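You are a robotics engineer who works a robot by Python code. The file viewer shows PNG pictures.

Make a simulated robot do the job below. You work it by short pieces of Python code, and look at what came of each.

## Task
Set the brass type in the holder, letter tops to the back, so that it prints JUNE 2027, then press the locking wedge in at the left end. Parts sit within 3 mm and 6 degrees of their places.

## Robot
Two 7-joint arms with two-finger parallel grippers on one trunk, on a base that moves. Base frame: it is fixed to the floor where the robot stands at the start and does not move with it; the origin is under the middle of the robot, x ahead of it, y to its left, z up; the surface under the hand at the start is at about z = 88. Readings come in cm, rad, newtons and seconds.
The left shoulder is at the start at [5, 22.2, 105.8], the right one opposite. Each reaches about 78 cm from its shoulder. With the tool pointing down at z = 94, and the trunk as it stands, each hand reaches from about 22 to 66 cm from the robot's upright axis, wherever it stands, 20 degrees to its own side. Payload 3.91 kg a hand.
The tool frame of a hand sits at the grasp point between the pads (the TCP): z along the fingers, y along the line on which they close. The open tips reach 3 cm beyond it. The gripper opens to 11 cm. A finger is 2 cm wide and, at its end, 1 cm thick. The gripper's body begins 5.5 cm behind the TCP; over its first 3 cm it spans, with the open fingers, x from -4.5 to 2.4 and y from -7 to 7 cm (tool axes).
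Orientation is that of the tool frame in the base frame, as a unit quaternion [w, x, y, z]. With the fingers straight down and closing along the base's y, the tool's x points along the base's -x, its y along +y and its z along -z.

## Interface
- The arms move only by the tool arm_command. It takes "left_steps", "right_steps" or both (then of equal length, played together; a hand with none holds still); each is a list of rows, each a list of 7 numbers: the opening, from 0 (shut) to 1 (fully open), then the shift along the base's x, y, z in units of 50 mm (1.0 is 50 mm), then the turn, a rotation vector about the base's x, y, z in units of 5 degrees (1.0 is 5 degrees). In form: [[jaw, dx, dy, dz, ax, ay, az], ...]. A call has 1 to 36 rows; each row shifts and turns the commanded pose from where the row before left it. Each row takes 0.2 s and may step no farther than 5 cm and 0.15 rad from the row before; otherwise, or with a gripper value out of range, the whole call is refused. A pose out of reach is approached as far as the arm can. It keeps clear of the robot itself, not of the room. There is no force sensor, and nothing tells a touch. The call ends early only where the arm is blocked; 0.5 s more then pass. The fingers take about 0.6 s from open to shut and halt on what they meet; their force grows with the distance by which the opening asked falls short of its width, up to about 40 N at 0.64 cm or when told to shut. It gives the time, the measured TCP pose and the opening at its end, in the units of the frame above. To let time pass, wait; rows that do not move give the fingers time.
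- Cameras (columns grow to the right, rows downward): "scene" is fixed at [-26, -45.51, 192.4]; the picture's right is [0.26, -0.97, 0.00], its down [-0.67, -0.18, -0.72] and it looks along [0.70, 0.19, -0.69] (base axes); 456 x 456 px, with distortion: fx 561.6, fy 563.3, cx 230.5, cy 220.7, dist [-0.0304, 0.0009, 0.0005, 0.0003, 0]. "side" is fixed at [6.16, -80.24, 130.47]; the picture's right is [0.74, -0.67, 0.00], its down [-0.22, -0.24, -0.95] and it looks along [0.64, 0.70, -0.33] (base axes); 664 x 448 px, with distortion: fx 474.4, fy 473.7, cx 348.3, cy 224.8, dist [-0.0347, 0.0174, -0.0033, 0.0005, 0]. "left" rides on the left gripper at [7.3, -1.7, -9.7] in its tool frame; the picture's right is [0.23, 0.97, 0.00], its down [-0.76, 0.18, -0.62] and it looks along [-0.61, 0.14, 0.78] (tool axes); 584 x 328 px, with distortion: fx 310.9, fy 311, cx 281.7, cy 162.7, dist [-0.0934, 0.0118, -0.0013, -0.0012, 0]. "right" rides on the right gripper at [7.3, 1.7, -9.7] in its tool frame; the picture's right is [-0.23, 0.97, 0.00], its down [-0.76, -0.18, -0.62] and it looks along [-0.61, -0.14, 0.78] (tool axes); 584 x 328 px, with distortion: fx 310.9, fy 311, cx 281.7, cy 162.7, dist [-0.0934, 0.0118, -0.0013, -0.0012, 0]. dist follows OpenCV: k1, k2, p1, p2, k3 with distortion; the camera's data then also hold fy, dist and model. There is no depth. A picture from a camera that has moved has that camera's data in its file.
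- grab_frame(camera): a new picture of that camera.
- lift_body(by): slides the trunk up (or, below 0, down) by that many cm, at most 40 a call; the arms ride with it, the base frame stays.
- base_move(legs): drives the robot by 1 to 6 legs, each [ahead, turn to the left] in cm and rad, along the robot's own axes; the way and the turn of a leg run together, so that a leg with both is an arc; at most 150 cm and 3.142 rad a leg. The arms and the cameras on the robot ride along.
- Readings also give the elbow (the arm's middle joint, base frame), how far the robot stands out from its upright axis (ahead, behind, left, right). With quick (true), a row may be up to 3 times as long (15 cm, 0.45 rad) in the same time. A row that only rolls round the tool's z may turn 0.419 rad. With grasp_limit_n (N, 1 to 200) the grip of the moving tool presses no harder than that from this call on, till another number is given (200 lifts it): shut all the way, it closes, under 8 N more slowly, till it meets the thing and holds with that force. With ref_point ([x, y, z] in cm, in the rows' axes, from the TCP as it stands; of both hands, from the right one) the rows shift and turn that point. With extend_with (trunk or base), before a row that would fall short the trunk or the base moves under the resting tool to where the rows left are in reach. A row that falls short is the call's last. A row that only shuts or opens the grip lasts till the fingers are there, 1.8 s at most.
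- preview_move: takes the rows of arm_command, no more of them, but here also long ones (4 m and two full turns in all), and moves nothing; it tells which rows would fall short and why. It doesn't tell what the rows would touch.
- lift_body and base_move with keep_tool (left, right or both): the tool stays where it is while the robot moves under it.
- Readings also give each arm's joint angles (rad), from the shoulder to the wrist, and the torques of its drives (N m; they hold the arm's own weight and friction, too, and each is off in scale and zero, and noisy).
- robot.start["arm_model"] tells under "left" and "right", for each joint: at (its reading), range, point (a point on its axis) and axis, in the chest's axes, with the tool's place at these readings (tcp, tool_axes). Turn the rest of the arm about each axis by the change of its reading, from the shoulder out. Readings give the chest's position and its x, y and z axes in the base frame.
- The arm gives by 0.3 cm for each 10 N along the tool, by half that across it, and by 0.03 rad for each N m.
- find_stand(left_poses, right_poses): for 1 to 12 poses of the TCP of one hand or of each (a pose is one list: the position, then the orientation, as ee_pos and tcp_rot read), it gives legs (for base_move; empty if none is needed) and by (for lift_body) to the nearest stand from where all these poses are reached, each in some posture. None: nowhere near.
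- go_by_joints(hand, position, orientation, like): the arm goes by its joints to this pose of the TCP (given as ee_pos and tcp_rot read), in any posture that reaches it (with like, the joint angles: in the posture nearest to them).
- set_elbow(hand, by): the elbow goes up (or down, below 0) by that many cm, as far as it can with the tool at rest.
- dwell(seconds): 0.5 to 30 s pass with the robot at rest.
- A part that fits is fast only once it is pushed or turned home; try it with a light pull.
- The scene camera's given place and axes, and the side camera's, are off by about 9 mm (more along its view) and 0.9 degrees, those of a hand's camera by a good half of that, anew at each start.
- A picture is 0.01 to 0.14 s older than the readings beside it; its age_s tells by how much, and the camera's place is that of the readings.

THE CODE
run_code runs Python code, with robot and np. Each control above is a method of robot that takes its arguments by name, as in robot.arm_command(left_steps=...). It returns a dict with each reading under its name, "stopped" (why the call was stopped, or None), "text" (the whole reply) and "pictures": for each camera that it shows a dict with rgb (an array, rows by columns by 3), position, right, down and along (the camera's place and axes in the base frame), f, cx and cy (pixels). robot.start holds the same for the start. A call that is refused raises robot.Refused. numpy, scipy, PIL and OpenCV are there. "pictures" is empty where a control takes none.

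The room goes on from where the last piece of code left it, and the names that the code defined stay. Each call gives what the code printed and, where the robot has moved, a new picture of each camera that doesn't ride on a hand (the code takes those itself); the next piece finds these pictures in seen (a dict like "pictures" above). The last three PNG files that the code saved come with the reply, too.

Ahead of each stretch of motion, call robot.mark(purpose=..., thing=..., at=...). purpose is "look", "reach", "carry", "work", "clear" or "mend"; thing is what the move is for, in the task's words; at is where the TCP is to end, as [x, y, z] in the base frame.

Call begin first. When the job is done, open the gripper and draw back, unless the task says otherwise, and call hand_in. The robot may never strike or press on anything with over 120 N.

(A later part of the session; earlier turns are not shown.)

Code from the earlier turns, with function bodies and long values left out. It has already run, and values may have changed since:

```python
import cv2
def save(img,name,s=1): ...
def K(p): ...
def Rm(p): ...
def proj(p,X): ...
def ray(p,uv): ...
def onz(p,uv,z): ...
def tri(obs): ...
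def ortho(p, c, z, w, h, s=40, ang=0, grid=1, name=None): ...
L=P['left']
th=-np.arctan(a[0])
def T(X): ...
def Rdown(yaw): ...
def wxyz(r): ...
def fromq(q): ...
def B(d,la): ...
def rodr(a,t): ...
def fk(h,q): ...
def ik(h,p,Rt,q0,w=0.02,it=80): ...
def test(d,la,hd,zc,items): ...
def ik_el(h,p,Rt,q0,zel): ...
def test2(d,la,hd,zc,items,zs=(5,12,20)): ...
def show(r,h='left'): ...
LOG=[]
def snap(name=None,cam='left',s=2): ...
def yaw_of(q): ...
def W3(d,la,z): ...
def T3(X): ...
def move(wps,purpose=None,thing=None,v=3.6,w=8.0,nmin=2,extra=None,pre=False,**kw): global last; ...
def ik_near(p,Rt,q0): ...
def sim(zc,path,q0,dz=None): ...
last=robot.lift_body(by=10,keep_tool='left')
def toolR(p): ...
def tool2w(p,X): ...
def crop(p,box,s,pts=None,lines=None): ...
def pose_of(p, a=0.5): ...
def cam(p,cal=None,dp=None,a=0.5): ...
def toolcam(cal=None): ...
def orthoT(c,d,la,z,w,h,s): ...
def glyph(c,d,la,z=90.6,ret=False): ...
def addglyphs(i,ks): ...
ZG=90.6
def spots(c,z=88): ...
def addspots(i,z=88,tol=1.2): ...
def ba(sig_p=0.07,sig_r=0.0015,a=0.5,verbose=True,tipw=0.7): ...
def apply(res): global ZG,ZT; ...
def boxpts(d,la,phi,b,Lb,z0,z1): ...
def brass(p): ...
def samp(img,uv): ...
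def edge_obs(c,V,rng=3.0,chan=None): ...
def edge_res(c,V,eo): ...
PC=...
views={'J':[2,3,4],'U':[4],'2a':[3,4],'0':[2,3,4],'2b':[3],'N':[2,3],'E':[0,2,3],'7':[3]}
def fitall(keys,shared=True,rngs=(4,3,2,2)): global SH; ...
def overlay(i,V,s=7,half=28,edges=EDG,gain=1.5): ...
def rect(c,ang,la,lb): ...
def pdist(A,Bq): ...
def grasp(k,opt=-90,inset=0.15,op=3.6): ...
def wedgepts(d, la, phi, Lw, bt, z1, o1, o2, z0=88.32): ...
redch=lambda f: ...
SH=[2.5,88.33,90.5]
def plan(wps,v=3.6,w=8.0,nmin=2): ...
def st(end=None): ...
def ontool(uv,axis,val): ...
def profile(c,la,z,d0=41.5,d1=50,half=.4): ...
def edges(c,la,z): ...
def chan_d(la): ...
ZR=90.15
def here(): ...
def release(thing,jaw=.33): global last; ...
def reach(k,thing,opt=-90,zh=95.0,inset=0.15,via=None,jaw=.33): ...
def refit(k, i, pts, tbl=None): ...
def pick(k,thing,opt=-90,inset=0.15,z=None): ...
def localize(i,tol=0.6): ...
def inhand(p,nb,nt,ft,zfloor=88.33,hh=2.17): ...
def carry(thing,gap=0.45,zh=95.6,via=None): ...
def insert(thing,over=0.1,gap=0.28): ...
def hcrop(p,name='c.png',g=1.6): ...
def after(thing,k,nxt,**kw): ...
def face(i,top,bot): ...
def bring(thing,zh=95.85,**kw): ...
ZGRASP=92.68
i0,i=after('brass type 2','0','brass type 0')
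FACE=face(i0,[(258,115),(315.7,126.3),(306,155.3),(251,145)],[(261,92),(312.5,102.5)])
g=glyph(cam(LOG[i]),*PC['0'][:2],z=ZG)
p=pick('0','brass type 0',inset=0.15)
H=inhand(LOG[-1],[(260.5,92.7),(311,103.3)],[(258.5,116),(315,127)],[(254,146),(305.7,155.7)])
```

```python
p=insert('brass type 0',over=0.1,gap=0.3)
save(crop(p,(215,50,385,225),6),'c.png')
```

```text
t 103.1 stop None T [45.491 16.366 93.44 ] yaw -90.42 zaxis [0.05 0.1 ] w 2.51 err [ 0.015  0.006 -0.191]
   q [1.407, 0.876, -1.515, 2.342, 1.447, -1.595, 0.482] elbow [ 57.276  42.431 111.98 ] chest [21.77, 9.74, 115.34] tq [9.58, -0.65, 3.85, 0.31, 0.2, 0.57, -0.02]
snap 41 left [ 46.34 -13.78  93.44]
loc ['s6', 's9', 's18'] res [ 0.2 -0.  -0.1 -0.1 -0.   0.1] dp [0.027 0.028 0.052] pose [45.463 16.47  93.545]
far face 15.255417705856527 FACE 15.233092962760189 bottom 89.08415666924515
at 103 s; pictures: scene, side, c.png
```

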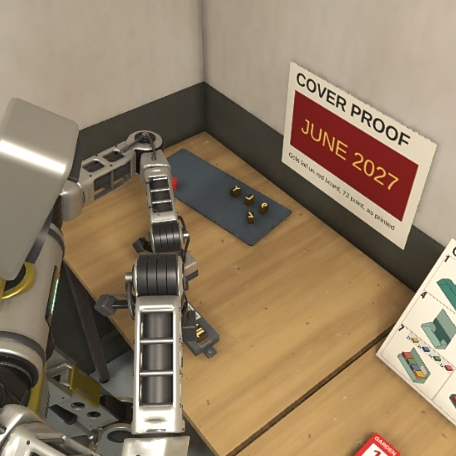

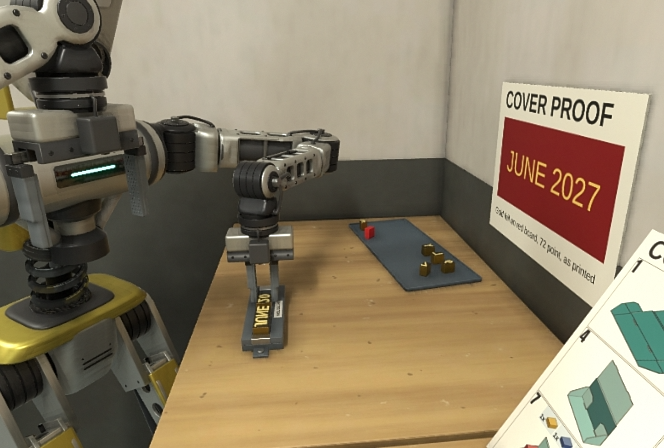

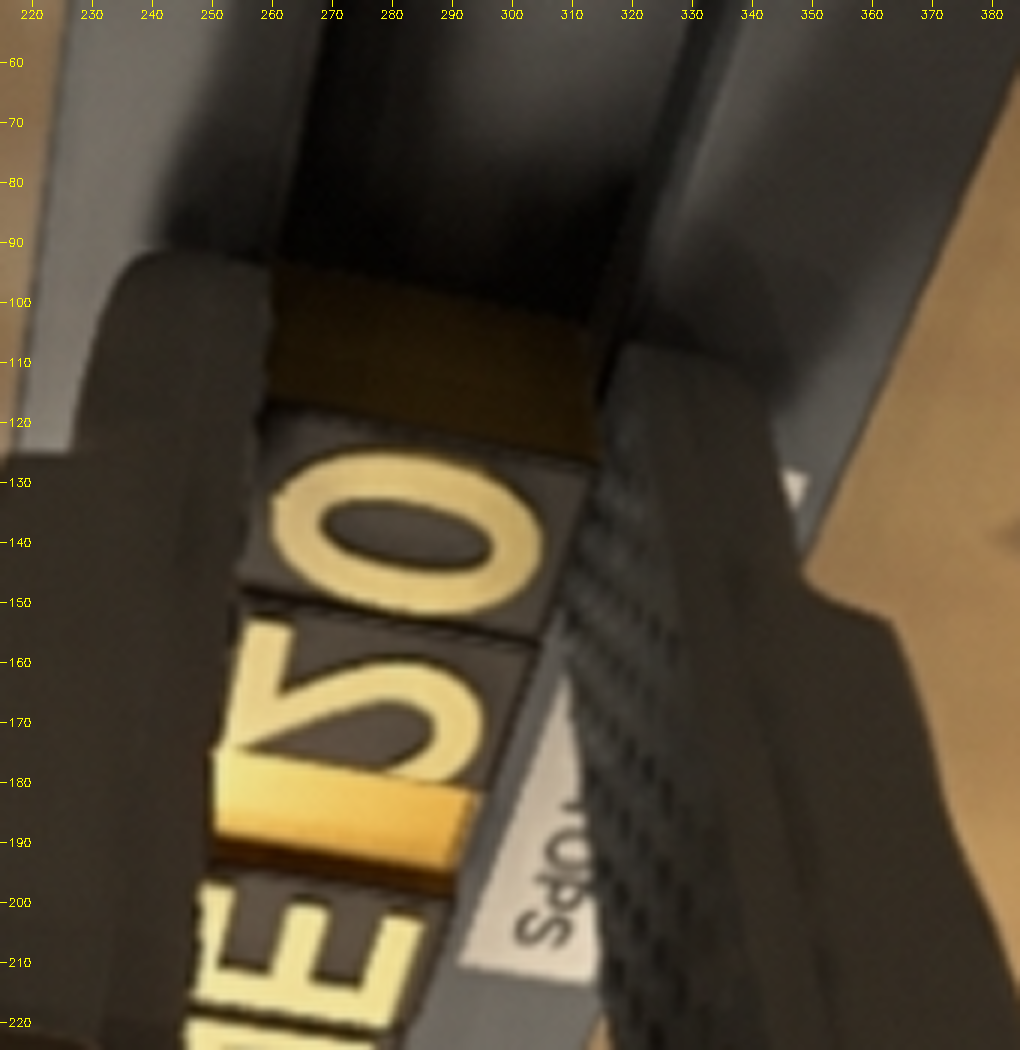

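```python
c=cam(LOG[13]); print('table edge',T3(onz(c,np.array([[880,2],[915,215],[950,420]])/2,ZT))[:,:2].ravel())
c=cam(LOG[4]); print('table edge',T3(onz(c,np.array([[420,468],[700,454],[1160,417]])/2,ZT))[:,:2].ravel())
Lp=dict(L); Lp.update(tcp=np.array(robot.start['left_ee_pos']),quat=robot.start['left_tcp_rot']); cL=cam(Lp)
print('wall foot',T3(onz(cL,np.array([[830,0],[640,145],[520,235]])/2,0))[:,:2].ravel(),'corner',T3(onz(cL,np.array([[742,501]])/2,ZT)))
save(crop(LOG[13],(400,0,584,290),3),'a.png')
ch=np.array(last['chest position']); 
sim(ch[2],[('hold',(45.46,16.4,96,-90)),('mid',(59,36,98.5,-133)),('2a',(69.78,58.7,95,-176)),('2a',(69.78,58.7,92.6,-176))],last['left_joint angles'])
print(last['stands out'],last['left_elbow'])
```

```text
table edge [76.547 69.032 83.055 68.818 93.358 68.837]
table edge [81.104 69.27  66.5   69.396 41.126 69.505]
wall foot [-7.291 70.234 36.351 70.57  69.638 70.235] corner [[34.001 69.335 87.955]]
hold [ 1.46   0.876 -1.467  2.354  1.533 -1.634  0.5  ] err 0.0 elbow [ 57.495  42.589 113.263] maxlat 42.6
mid [ 1.481  1.651 -1.404  2.179  1.621 -1.63  -1.192] err 0.0 elbow [ 44.902  61.139 115.707] maxlat 61.1
2a [ 1.433  1.79  -1.517  1.418  1.613 -1.496 -2.847] err 0.0 elbow [ 41.329  63.162 116.071] maxlat 63.7
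2a [ 1.411  1.781 -1.579  1.41   1.631 -1.413 -2.849] err 0.0 elbow [ 41.576  63.044 116.003] maxlat 63.2
[36.4, 29.3, 49.8, 46.3] [71.28, 0.23, 111.98]
at 103 s; pictures: a.png
```

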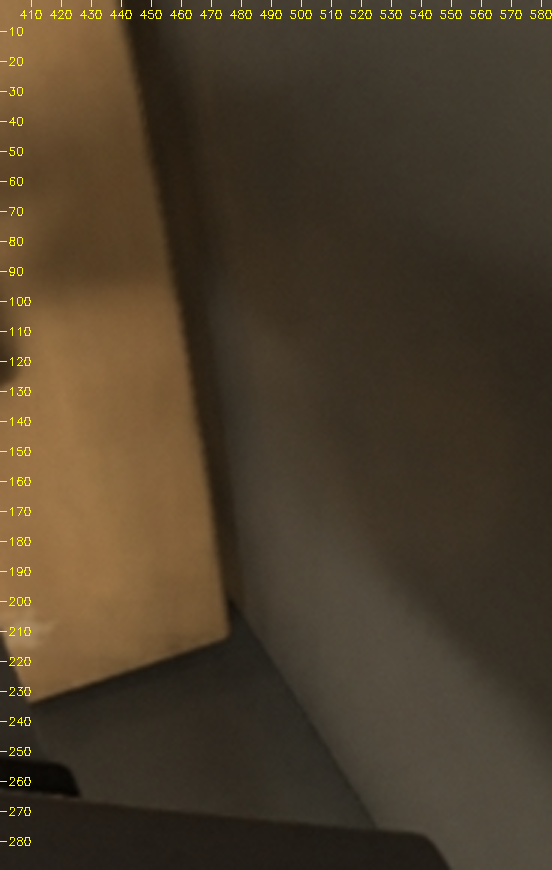

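```python
i0,i=after('brass type 0','2a','brass type 2',via=np.array([63.5,36]))
```

```text
t 103.6 stop None T [45.391 16.317 93.58 ] yaw -90.93 zaxis [-0.05  0.15] w 3.69 
   q [1.408, 0.871, -1.515, 2.34, 1.447, -1.595, 0.476] elbow [ 57.394  42.506 111.88 ] chest [21.74, 9.73, 115.34] tq [9.08, 1.44, 3.93, 0.29, 0.0, 0.11, -0.03]
snap 42 left [ 46.23 -13.76  93.58]
loc ['s6', 's9'] res [ 0.1 -0.1  0.   0.1] dp [0.038 0.008 0.013] pose [45.337 16.348 93.591]
2a tcp [69.78  58.707] yaw -176.03582094644474 clear [('W', np.float64(2.35)), ('Y', np.float64(16.77))]
every row is in reach
t 107.6 stop None T [69.946 58.67  95.02 ] yaw 184.08 zaxis [0.07 0.15] w 3.69 err [ 0.167 -0.037  0.02 ]
   q [1.354, 1.785, -1.449, 1.412, 1.628, -1.491, -2.845] elbow [ 41.158  62.951 116.24 ] chest [21.73, 9.9, 115.02] tq [2.63, 4.73, 4.48, -0.3, -0.13, 0.09, 0.03]
snap 43 left [91.11  5.8  95.02]
at 108 s; pictures: scene, side, a.png, left.png, c.png
```

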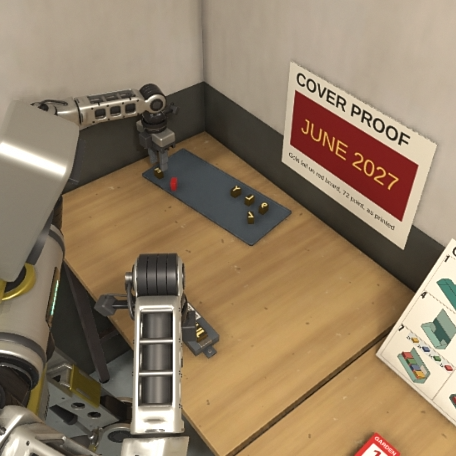

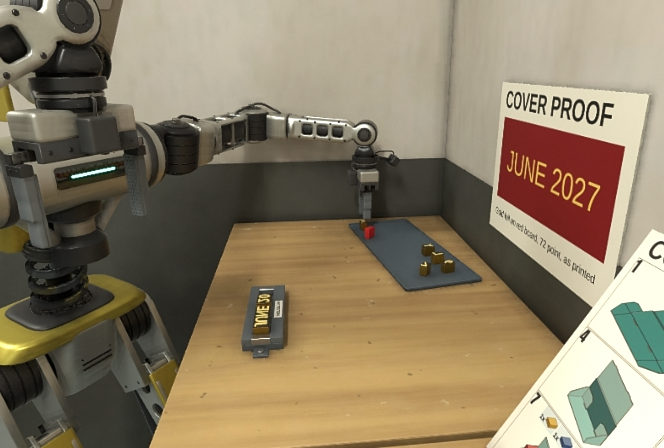

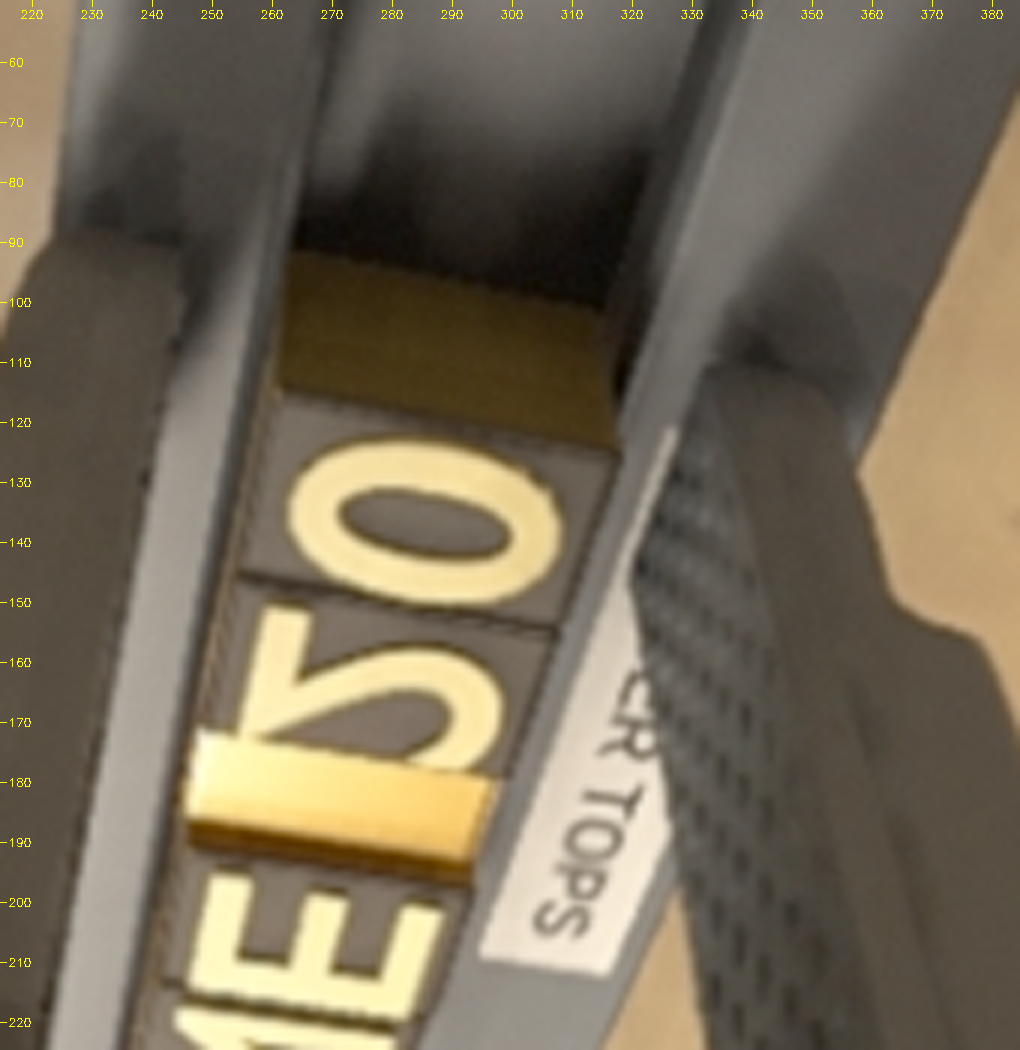

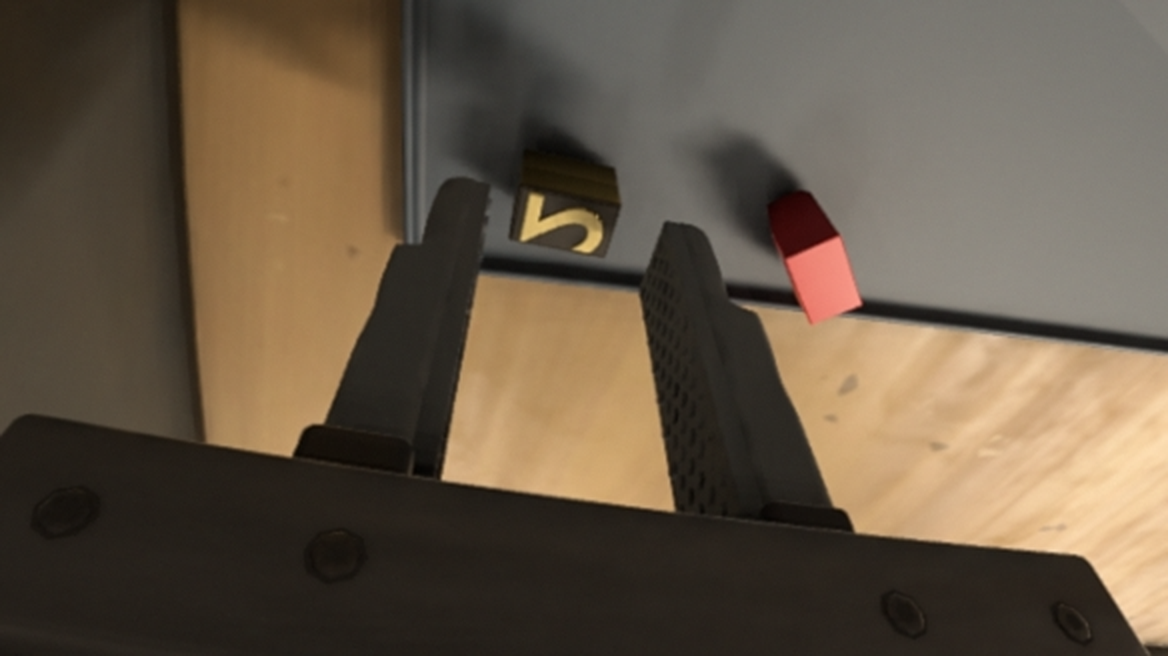

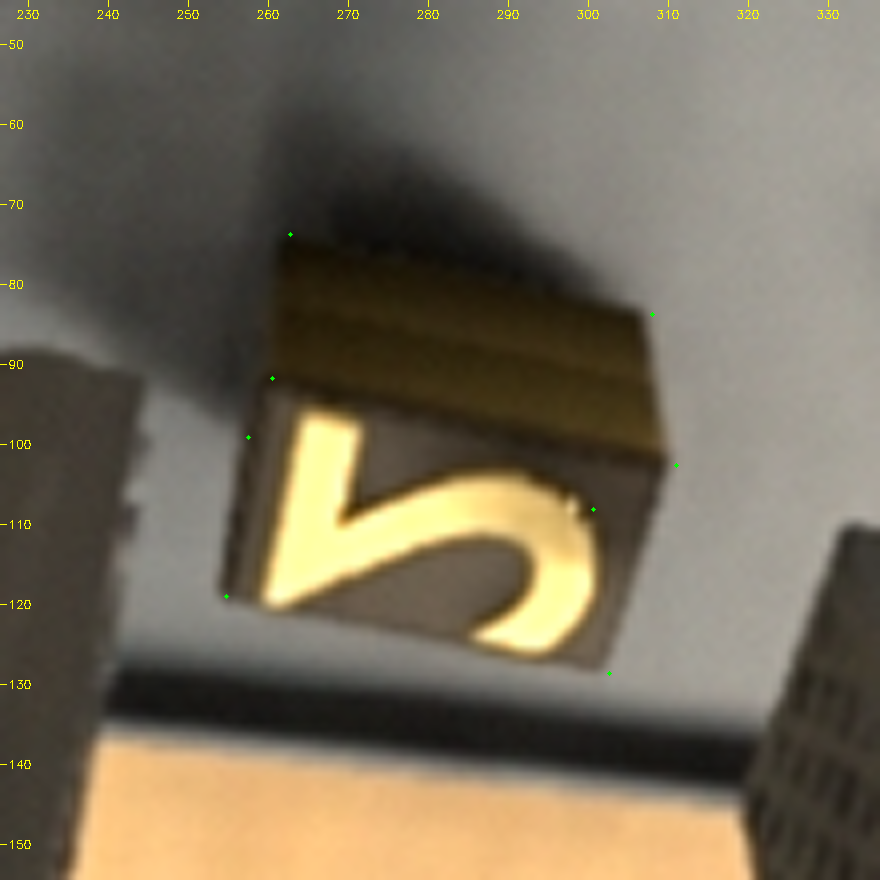

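```python
FACE=face(i0,[(261,114),(318,125),(307.5,155),(254,145.5)],[(263,91),(314.5,101.5)]); print(FACE)
refit('2a',i,{7:(259.5,91.7),4:(310,102),5:(302,128.5),6:(253.8,119.3),3:(261.5,74),0:(307,83.7)})
p=pick('2a','brass type 2',inset=0.15); hcrop(p)
```

```text
top [44.219 16.845 46.68  16.827 46.658 15.185 44.185 15.201] bottom [44.203 16.839 46.721 16.818]
16.83223037659414
2a [ 69.387  58.73  -85.475   1.543] res [-0.224  0.171 -0.026  0.22  -0.133 -0.011  0.118 -0.006  0.192 -0.158  0.103 -0.254]
2a tcp [69.764 58.76 ] yaw -175.47513745144084 clear [('W', np.float64(2.4)), ('Y', np.float64(16.91))]
t 109.2 stop None T [69.797 58.586 92.58 ] yaw 184.66 zaxis [-0.08  0.21] w 2.51 err [ 0.033 -0.174 -0.1  ]
   q [1.293, 1.773, -1.499, 1.403, 1.656, -1.384, -2.838] elbow [ 41.931  63.234 116.63 ] chest [21.68, 9.84, 115.6] tq [3.0, 5.06, 4.77, -0.76, -0.05, 0.06, 0.0]
snap 44 left [90.94  5.82 92.58]
at 109 s; pictures: scene, side, c.png
```

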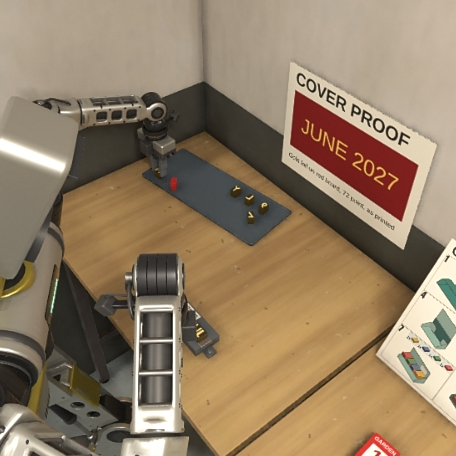

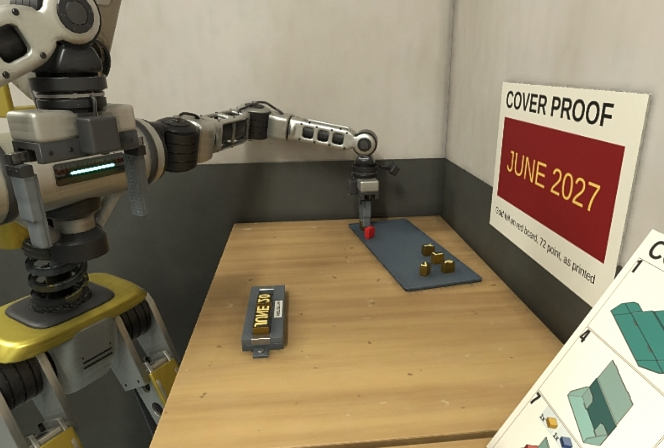

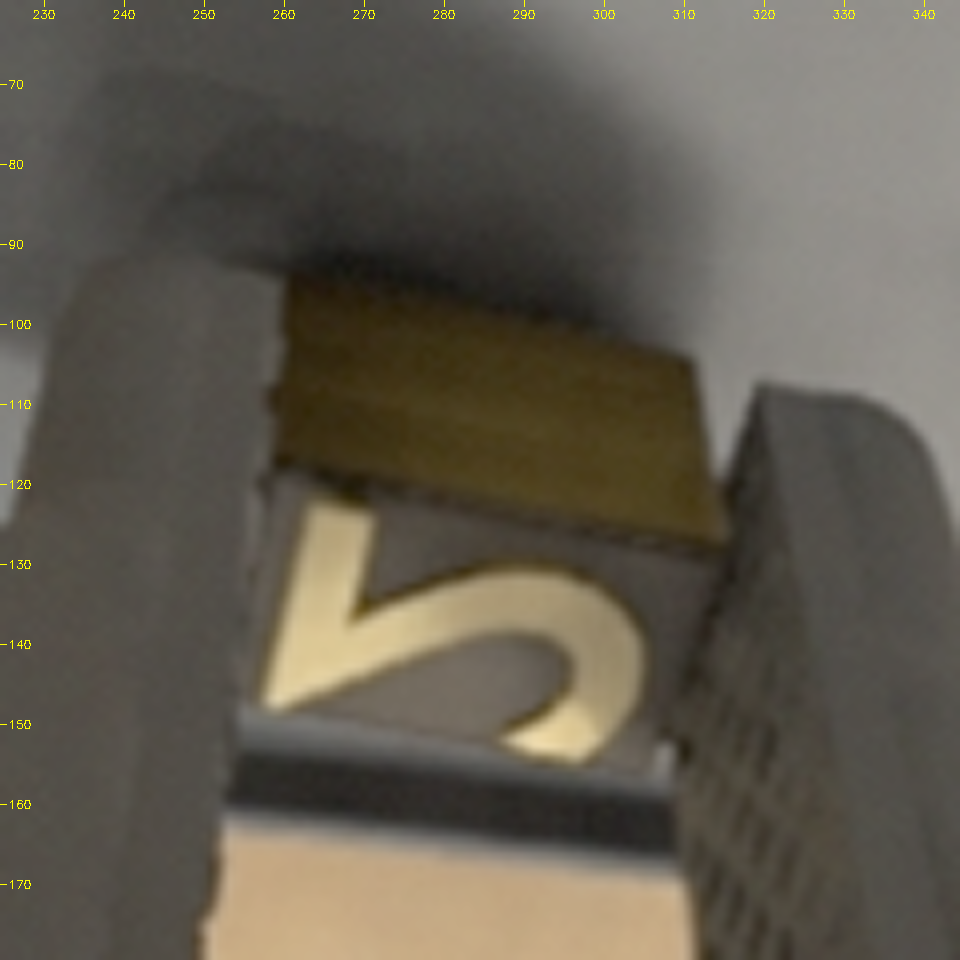

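```python
H=inhand(LOG[-1],[(260.3,93.3),(311.3,104.3)],[(258.5,117),(315.5,128)],[(254,147),(306,156.7)]); print(H)
bring('brass type 2',zh=95.9,via=np.array([63.5,37]))
```

```text
zb 4.291681344612741 near bottom [ 0.388 -1.25   0.372  1.234] near top [ 0.397 -1.209  0.413  1.234] far top [-1.148 -1.128 -1.153  1.259]
{'zb': np.float64(4.291681344612741), 'xn': np.float64(0.40481448226685046), 'xf': np.float64(-1.150577172687516), 'w': np.float64(1.5553916549543665)}
every row is in reach
t 113.4 stop None T [45.643 18.352 95.81 ] yaw -90.52 zaxis [-0.15 -0.05] w 2.48 err [ 0.158 -0.08  -0.09 ]
   q [1.421, 0.955, -1.429, 2.4, 1.529, -1.646, 0.457] elbow [ 56.581  44.59  112.59 ] chest [21.6, 9.59, 115.27] tq [8.57, 0.67, 3.69, 0.16, -0.02, 0.07, 0.01]
snap 45 left [ 47.64 -12.27  95.81]
loc ['s2', 's4', 's6', 's18'] res [-0.2  0.1  0.3 -0.1  0.3 -0.1 -0.2  0.2] dp [0.075 0.019 0.06 ] pose [45.616 18.401 95.875]
20.33 mid 45.5 [(42.5, -2.2), (42.62, 2.5), (44.06, -6.3), (44.38, 3.4), (44.92, -2.6), (46.84, 2.7), (46.96, 3.6), (48.94, 8.2)]
21.33 mid 45.51 [(42.62, 2.1), (44.08, -5.8), (46.98, 2.5), (48.94, 10.7)]
at 113 s; pictures: scene, side, left.png
```

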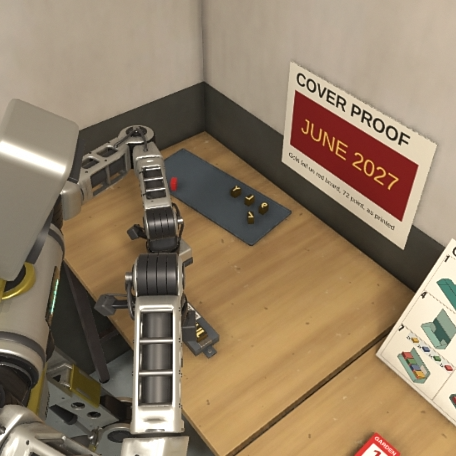

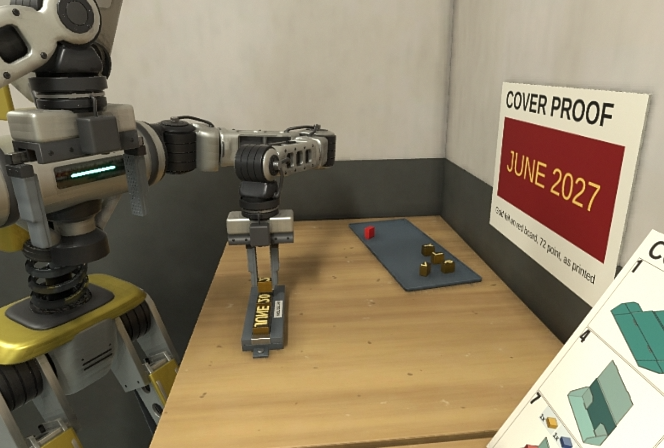

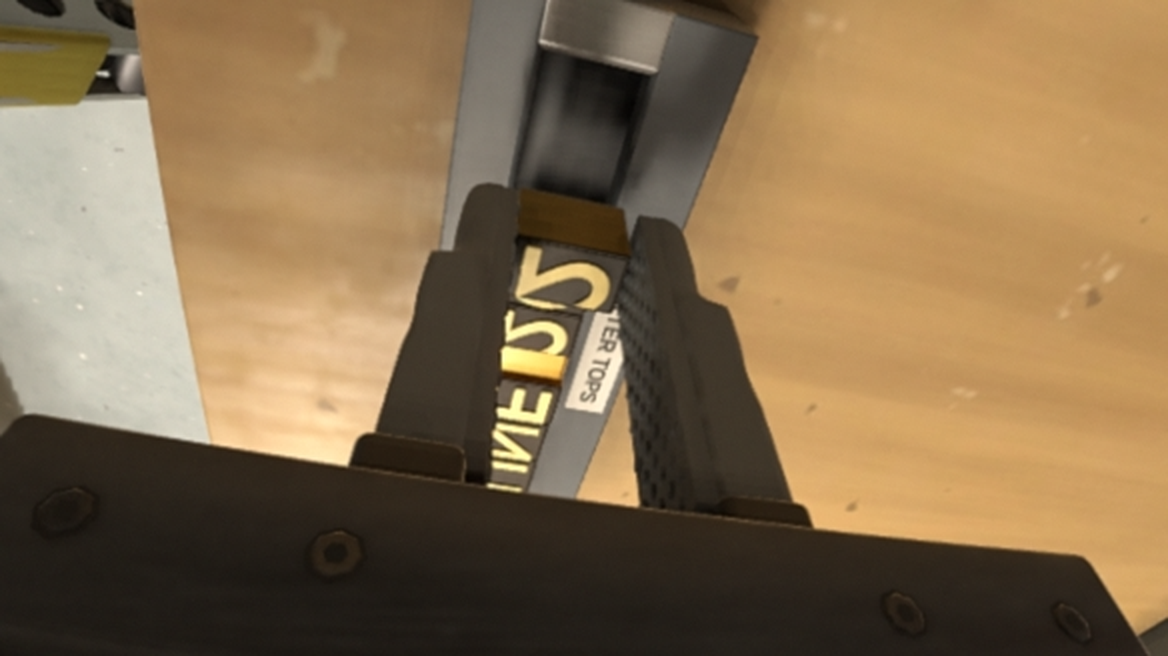

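```python
p=insert('brass type 2',over=0.12,gap=0.3)
save(crop(p,(215,0,385,185),6),'c.png')
```

```text
t 115.0 stop None T [45.529 18.069 93.4  ] yaw -90.42 zaxis [ 0.1  -0.05] w 2.48 err [ 0.035  0.203 -0.062]
   q [1.365, 0.937, -1.471, 2.389, 1.438, -1.614, 0.463] elbow [ 56.702  44.493 111.26 ] chest [21.63, 9.58, 115.27] tq [8.89, -0.39, 3.52, 0.72, 0.64, 0.45, -0.01]
snap 46 left [ 47.38 -12.43  93.4 ]
loc ['s6'] res [0. 0.] dp [ 0.018 -0.004  0.021] pose [45.489 18.109 93.451]
far face 16.959418090698268 FACE 16.83223037659414 bottom 89.15908051635718
at 115 s; pictures: scene, side, c.png
```

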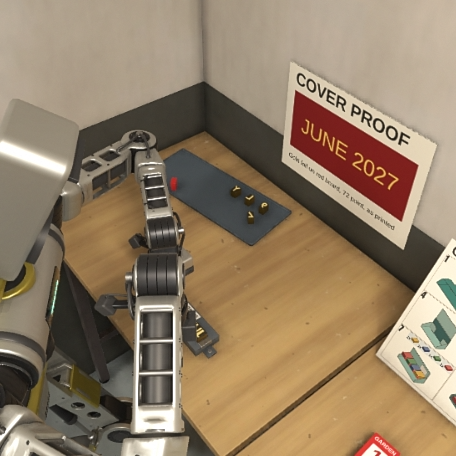

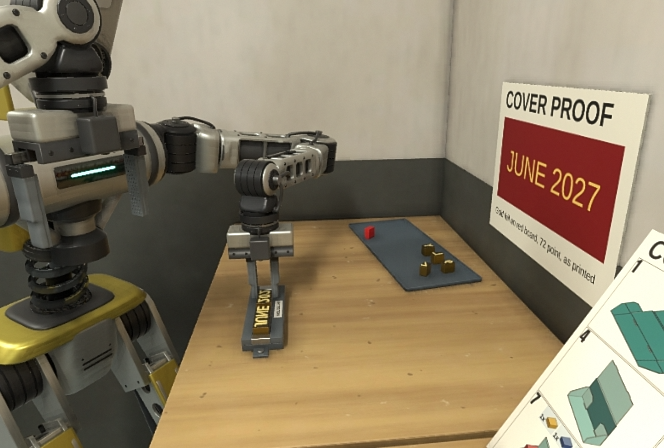

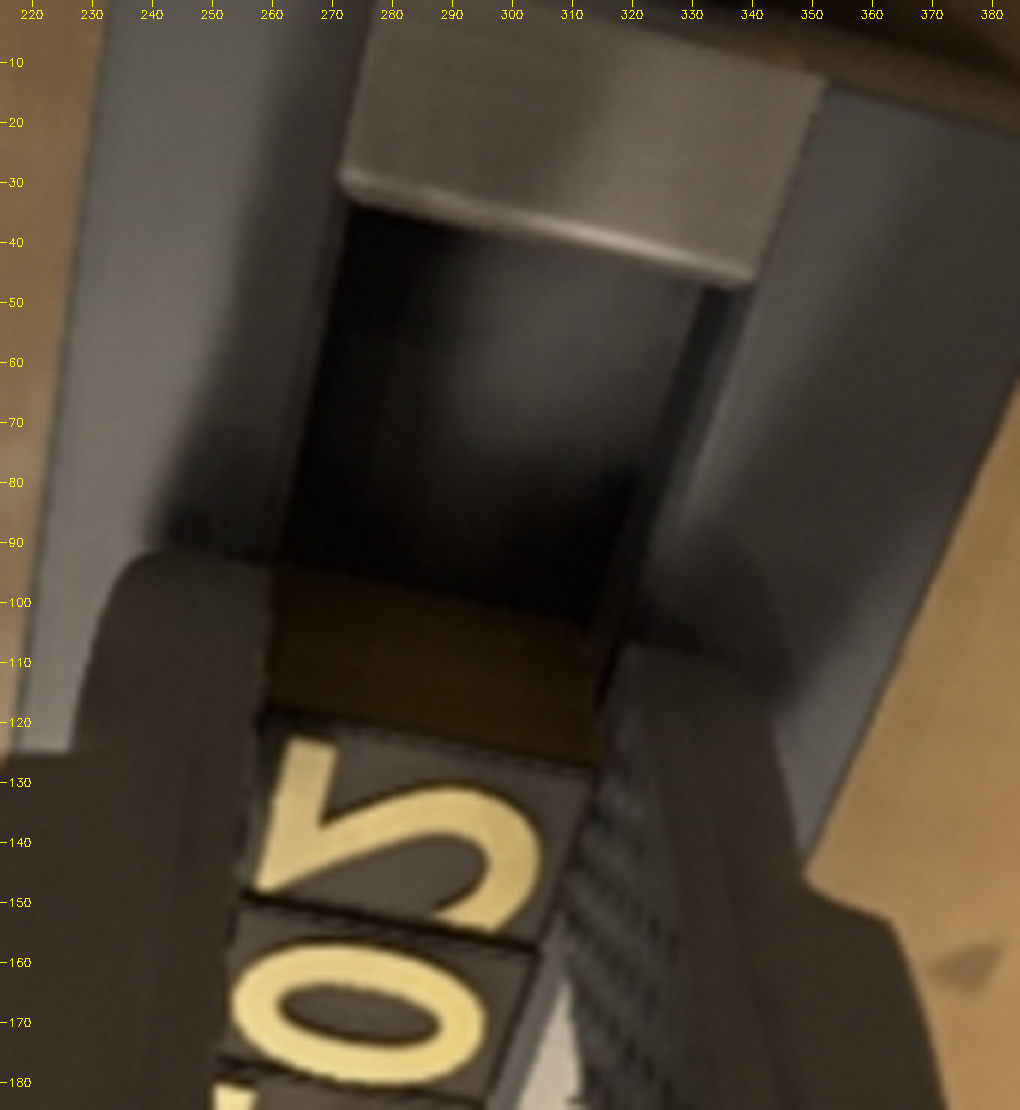

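```python
views['7']=[3,28]; PC['7'][2]-=180; PC['7'][3]=1.55
c=cam(LOG[28])
im=ortho(c,B(78,28),90.55,8,8,70,ang=th,grid=1); im2=ortho(cam(LOG[3]),B(78,28),90.55,8,8,70,ang=th,grid=1)
V=T3(boxpts(*PC['7'],*SH))[4:]
for m in (im,im2):
    cv2.polylines(m,[np.c_[280-(V[:,1]-28)*70,280-(V[:,0]-78)*70].astype(np.int32)],True,(0,255,0),1)
    t=V[:2].mean(0); cv2.circle(m,(int(280-(t[1]-28)*70),int(280-(t[0]-78)*70)),5,(255,0,0),-1)
save(np.hstack([im,im2]),'o1.png')
wps=reach('7','7'); print(wps); move(wps,pre=True)
sim(last['chest position'][2],[('hold',(45.46,18,96,-90)),('7',(78.5,28,95,-216.4)),('7',(78.5,28,92.6,-216.4))],last['left_joint angles'])
```

```text
7 tcp [78.542 28.074] yaw -216.42052539478559 clear [('6', np.float64(1.04)), ('L', np.float64(2.19))]
[(np.float64(45.53903688898907), np.float64(18.15881478151364), np.float64(96.05076186096991), np.float64(-90.39517775601927), 0.33, 1.5), (np.float64(62.01536225153676), np.float64(23.091303316597205), 98.5, np.float64(-153.40785157540242), 0.33), (np.float64(78.54168761408444), np.float64(28.073791851680774), 95.0, np.float64(-216.42052539478559), 0.33)]
23 every row is in reach
hold [ 1.42   0.936 -1.422  2.399  1.53  -1.655  0.483] err 0.0 elbow [ 57.011  44.36  112.667] maxlat 44.4
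7 [ 1.557  1.025 -1.593  1.21   1.571 -1.534 -2.982] err 0.3 elbow [ 56.338  46.769 114.986] maxlat 50.8
7 [ 1.518  1.02  -1.615  1.204  1.571 -1.475 -2.982] err 0.3 elbow [ 56.363  46.658 114.272] maxlat 46.8
at 115 s; pictures: scene, side, o1.png
```

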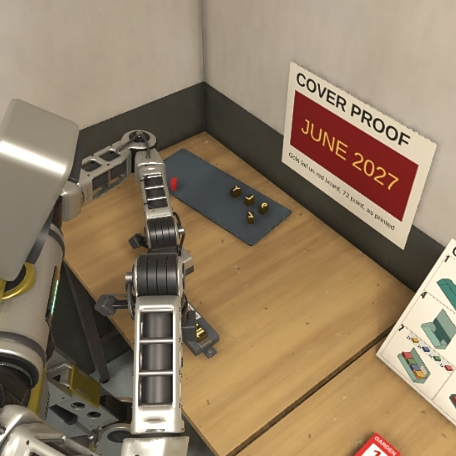

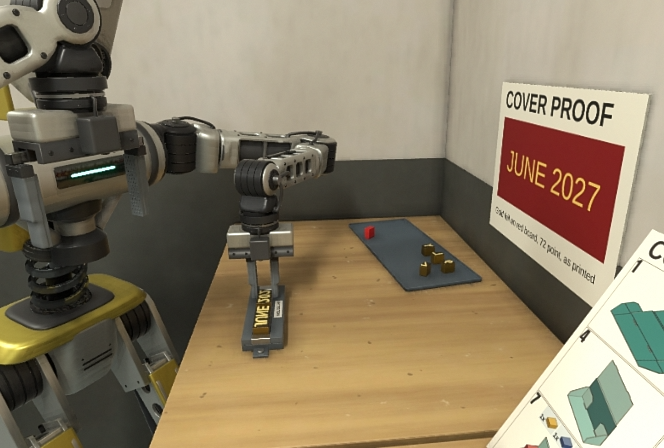

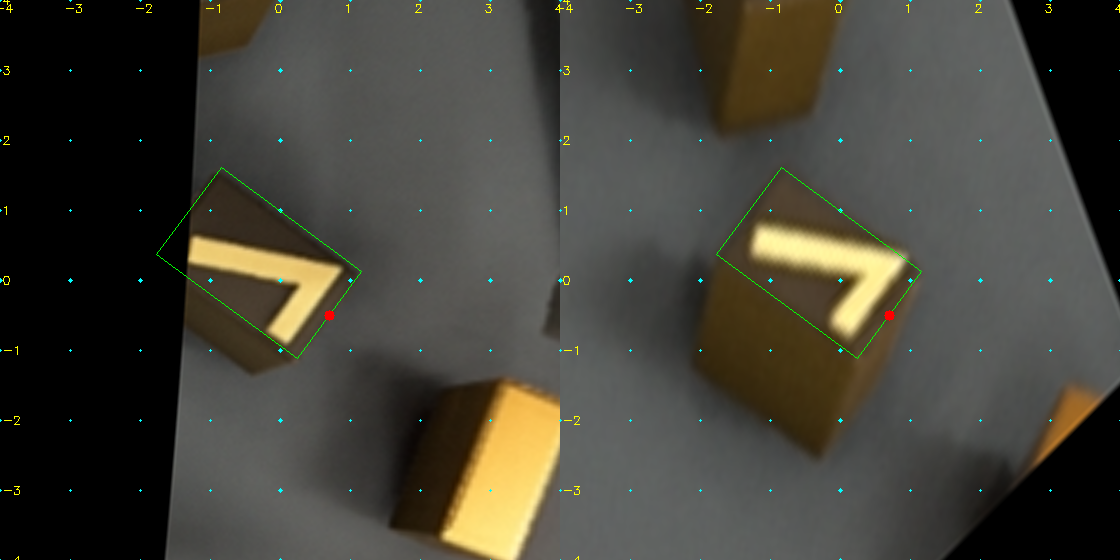

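```python
i0,i=after('brass type 2','7','brass type 7')
q=dict(LOG[i0]); q['rgb']=(255*(q['rgb']/255.)**(1/1.4)).astype(np.uint8)
save(crop(q,(215,0,385,200),6),'a.png')
```

```text
t 115.6 stop None T [45.394 17.983 93.4  ] yaw -90.42 zaxis [ 0.1  -0.05] w 3.71 
   q [1.365, 0.934, -1.471, 2.388, 1.436, -1.614, 0.466] elbow [ 56.582  44.454 111.51 ] chest [21.59, 9.6, 115.27] tq [8.56, 1.63, 3.74, 0.06, 0.14, 0.11, -0.04]
snap 47 left [ 47.22 -12.42  93.4 ]
loc ['s6'] res [-0.   0.1] dp [ 0.003 -0.05   0.054] pose [45.359 17.986 93.494]
7 tcp [78.542 28.074] yaw -216.42052539478559 clear [('6', np.float64(1.04)), ('L', np.float64(2.19))]
every row is in reach
t 121.2 stop None T [78.517 28.041 94.91 ] yaw 143.85 zaxis [0.23 0.23] w 3.71 err [-0.025 -0.033 -0.09 ]
   q [1.515, 1.012, -1.557, 1.18, 1.552, -1.529, -3.004] elbow [ 56.234  46.681 115.4  ] chest [21.79, 9.93, 116.11] tq [12.17, 0.22, 4.28, -0.13, -0.04, 0.15, -0.01]
snap 48 left [ 79.86 -23.95  94.91]
at 121 s; pictures: scene, side, left.png, c.png, a.png
```

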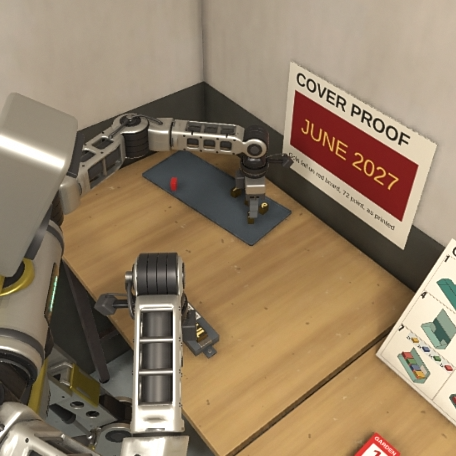

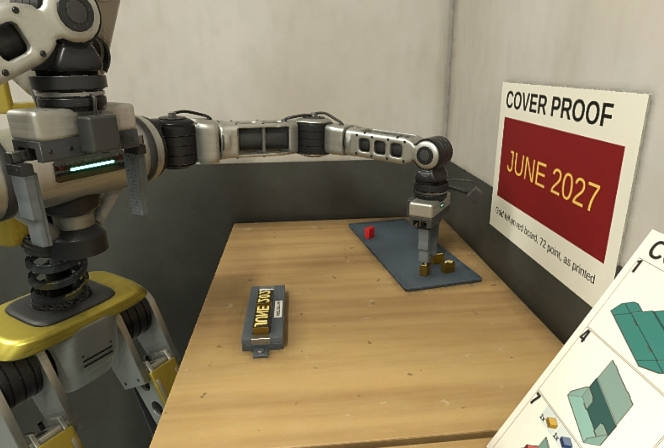

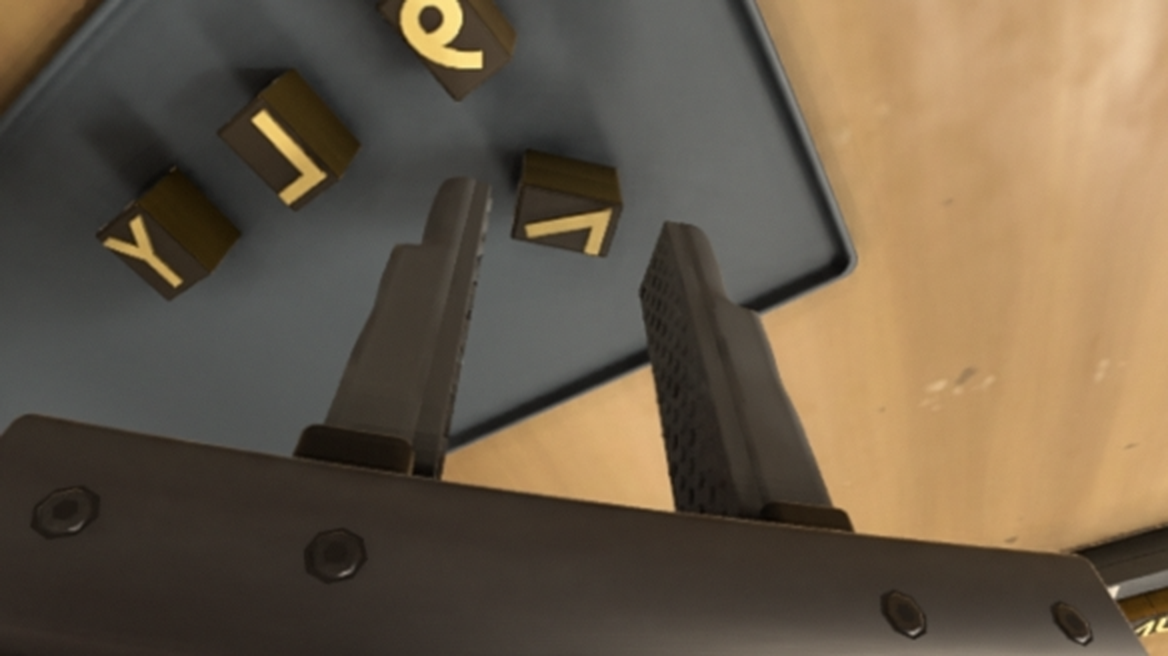

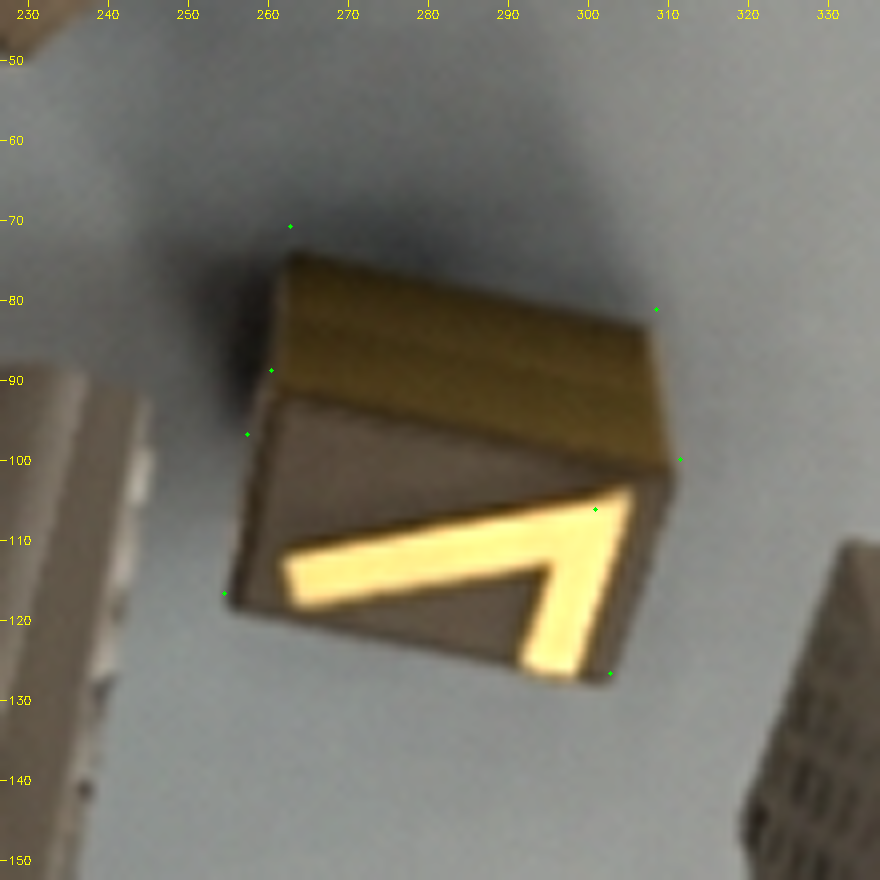

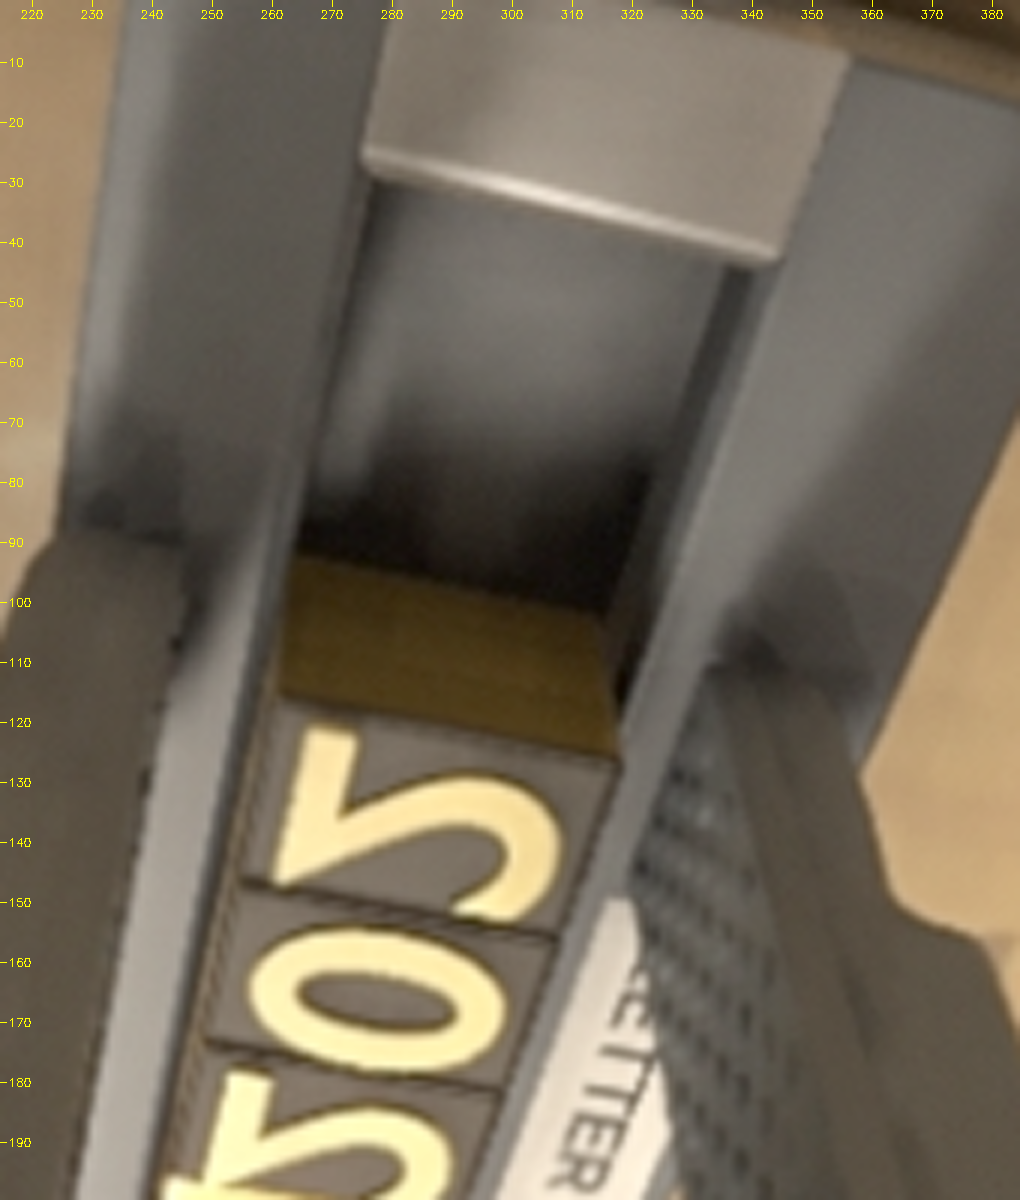

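```python
FACE=face(i0,[(261,115),(318.3,126),(307.7,156),(254.3,146.3),(298.5,181.3),(249,173)],[(263.5,92),(314.5,102.5)]); print(FACE)
c=cam(LOG[i0]); print('left stop',T3(onz(c,[(274.7,27.5),(344,44.5),(356.5,9)],ZR))[:,:2].ravel(),'label',T3(onz(c,[(316,149)],ZR)))
refit('7',i,{7:(260.3,91),4:(311,101.5),5:(302.7,128),6:(254.5,118.7),3:(262.5,73.7),0:(307.7,83.5)})
d,la,yw=grasp('7'); PC['7'][2]=max(PC['7'][2],-125.8)
move([(d,la,ZGRASP,PC['7'][2]-90,.33)],v=1.2,pre=True)
p=pick('7','brass type 7',inset=0.15); hcrop(p)
```

```text
top [44.243 18.478 46.701 18.479 46.691 16.838 44.234 16.851 46.671 15.247 44.243 15.256] bottom [44.255 18.457 46.739 18.448]
18.46513511566444
left stop [44.129 21.702 46.937 21.674 46.96  23.053] label [[47.295 16.495 90.15 ]]
7 [  78.144   28.352 -125.861    1.525] res [-0.317  0.337 -0.029  0.458  0.063  0.09   0.022 -0.063 -0.067 -0.442  0.371 -0.397]
7 tcp [78.458 28.125] yaw -215.86099515864896 clear [('6', np.float64(1.14)), ('L', np.float64(2.21))]
3 every row is in reach
7 tcp [78.458 28.125] yaw -215.8 clear [('6', np.float64(1.15)), ('L', np.float64(2.21))]
t 122.8 stop None T [78.545 27.987 92.7  ] yaw 143.85 zaxis [0.23 0.12] w 2.48 err [ 0.086 -0.139  0.02 ]
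   q [1.468, 1.002, -1.574, 1.162, 1.552, -1.464, -3.009] elbow [ 56.432  46.243 114.72 ] chest [21.65, 9.75, 116.53] tq [12.12, 0.45, 4.13, -0.4, -0.03, 0.06, -0.05]
snap 49 left [ 79.85 -24.01  92.7 ]
at 123 s; pictures: scene, side, c.png
```

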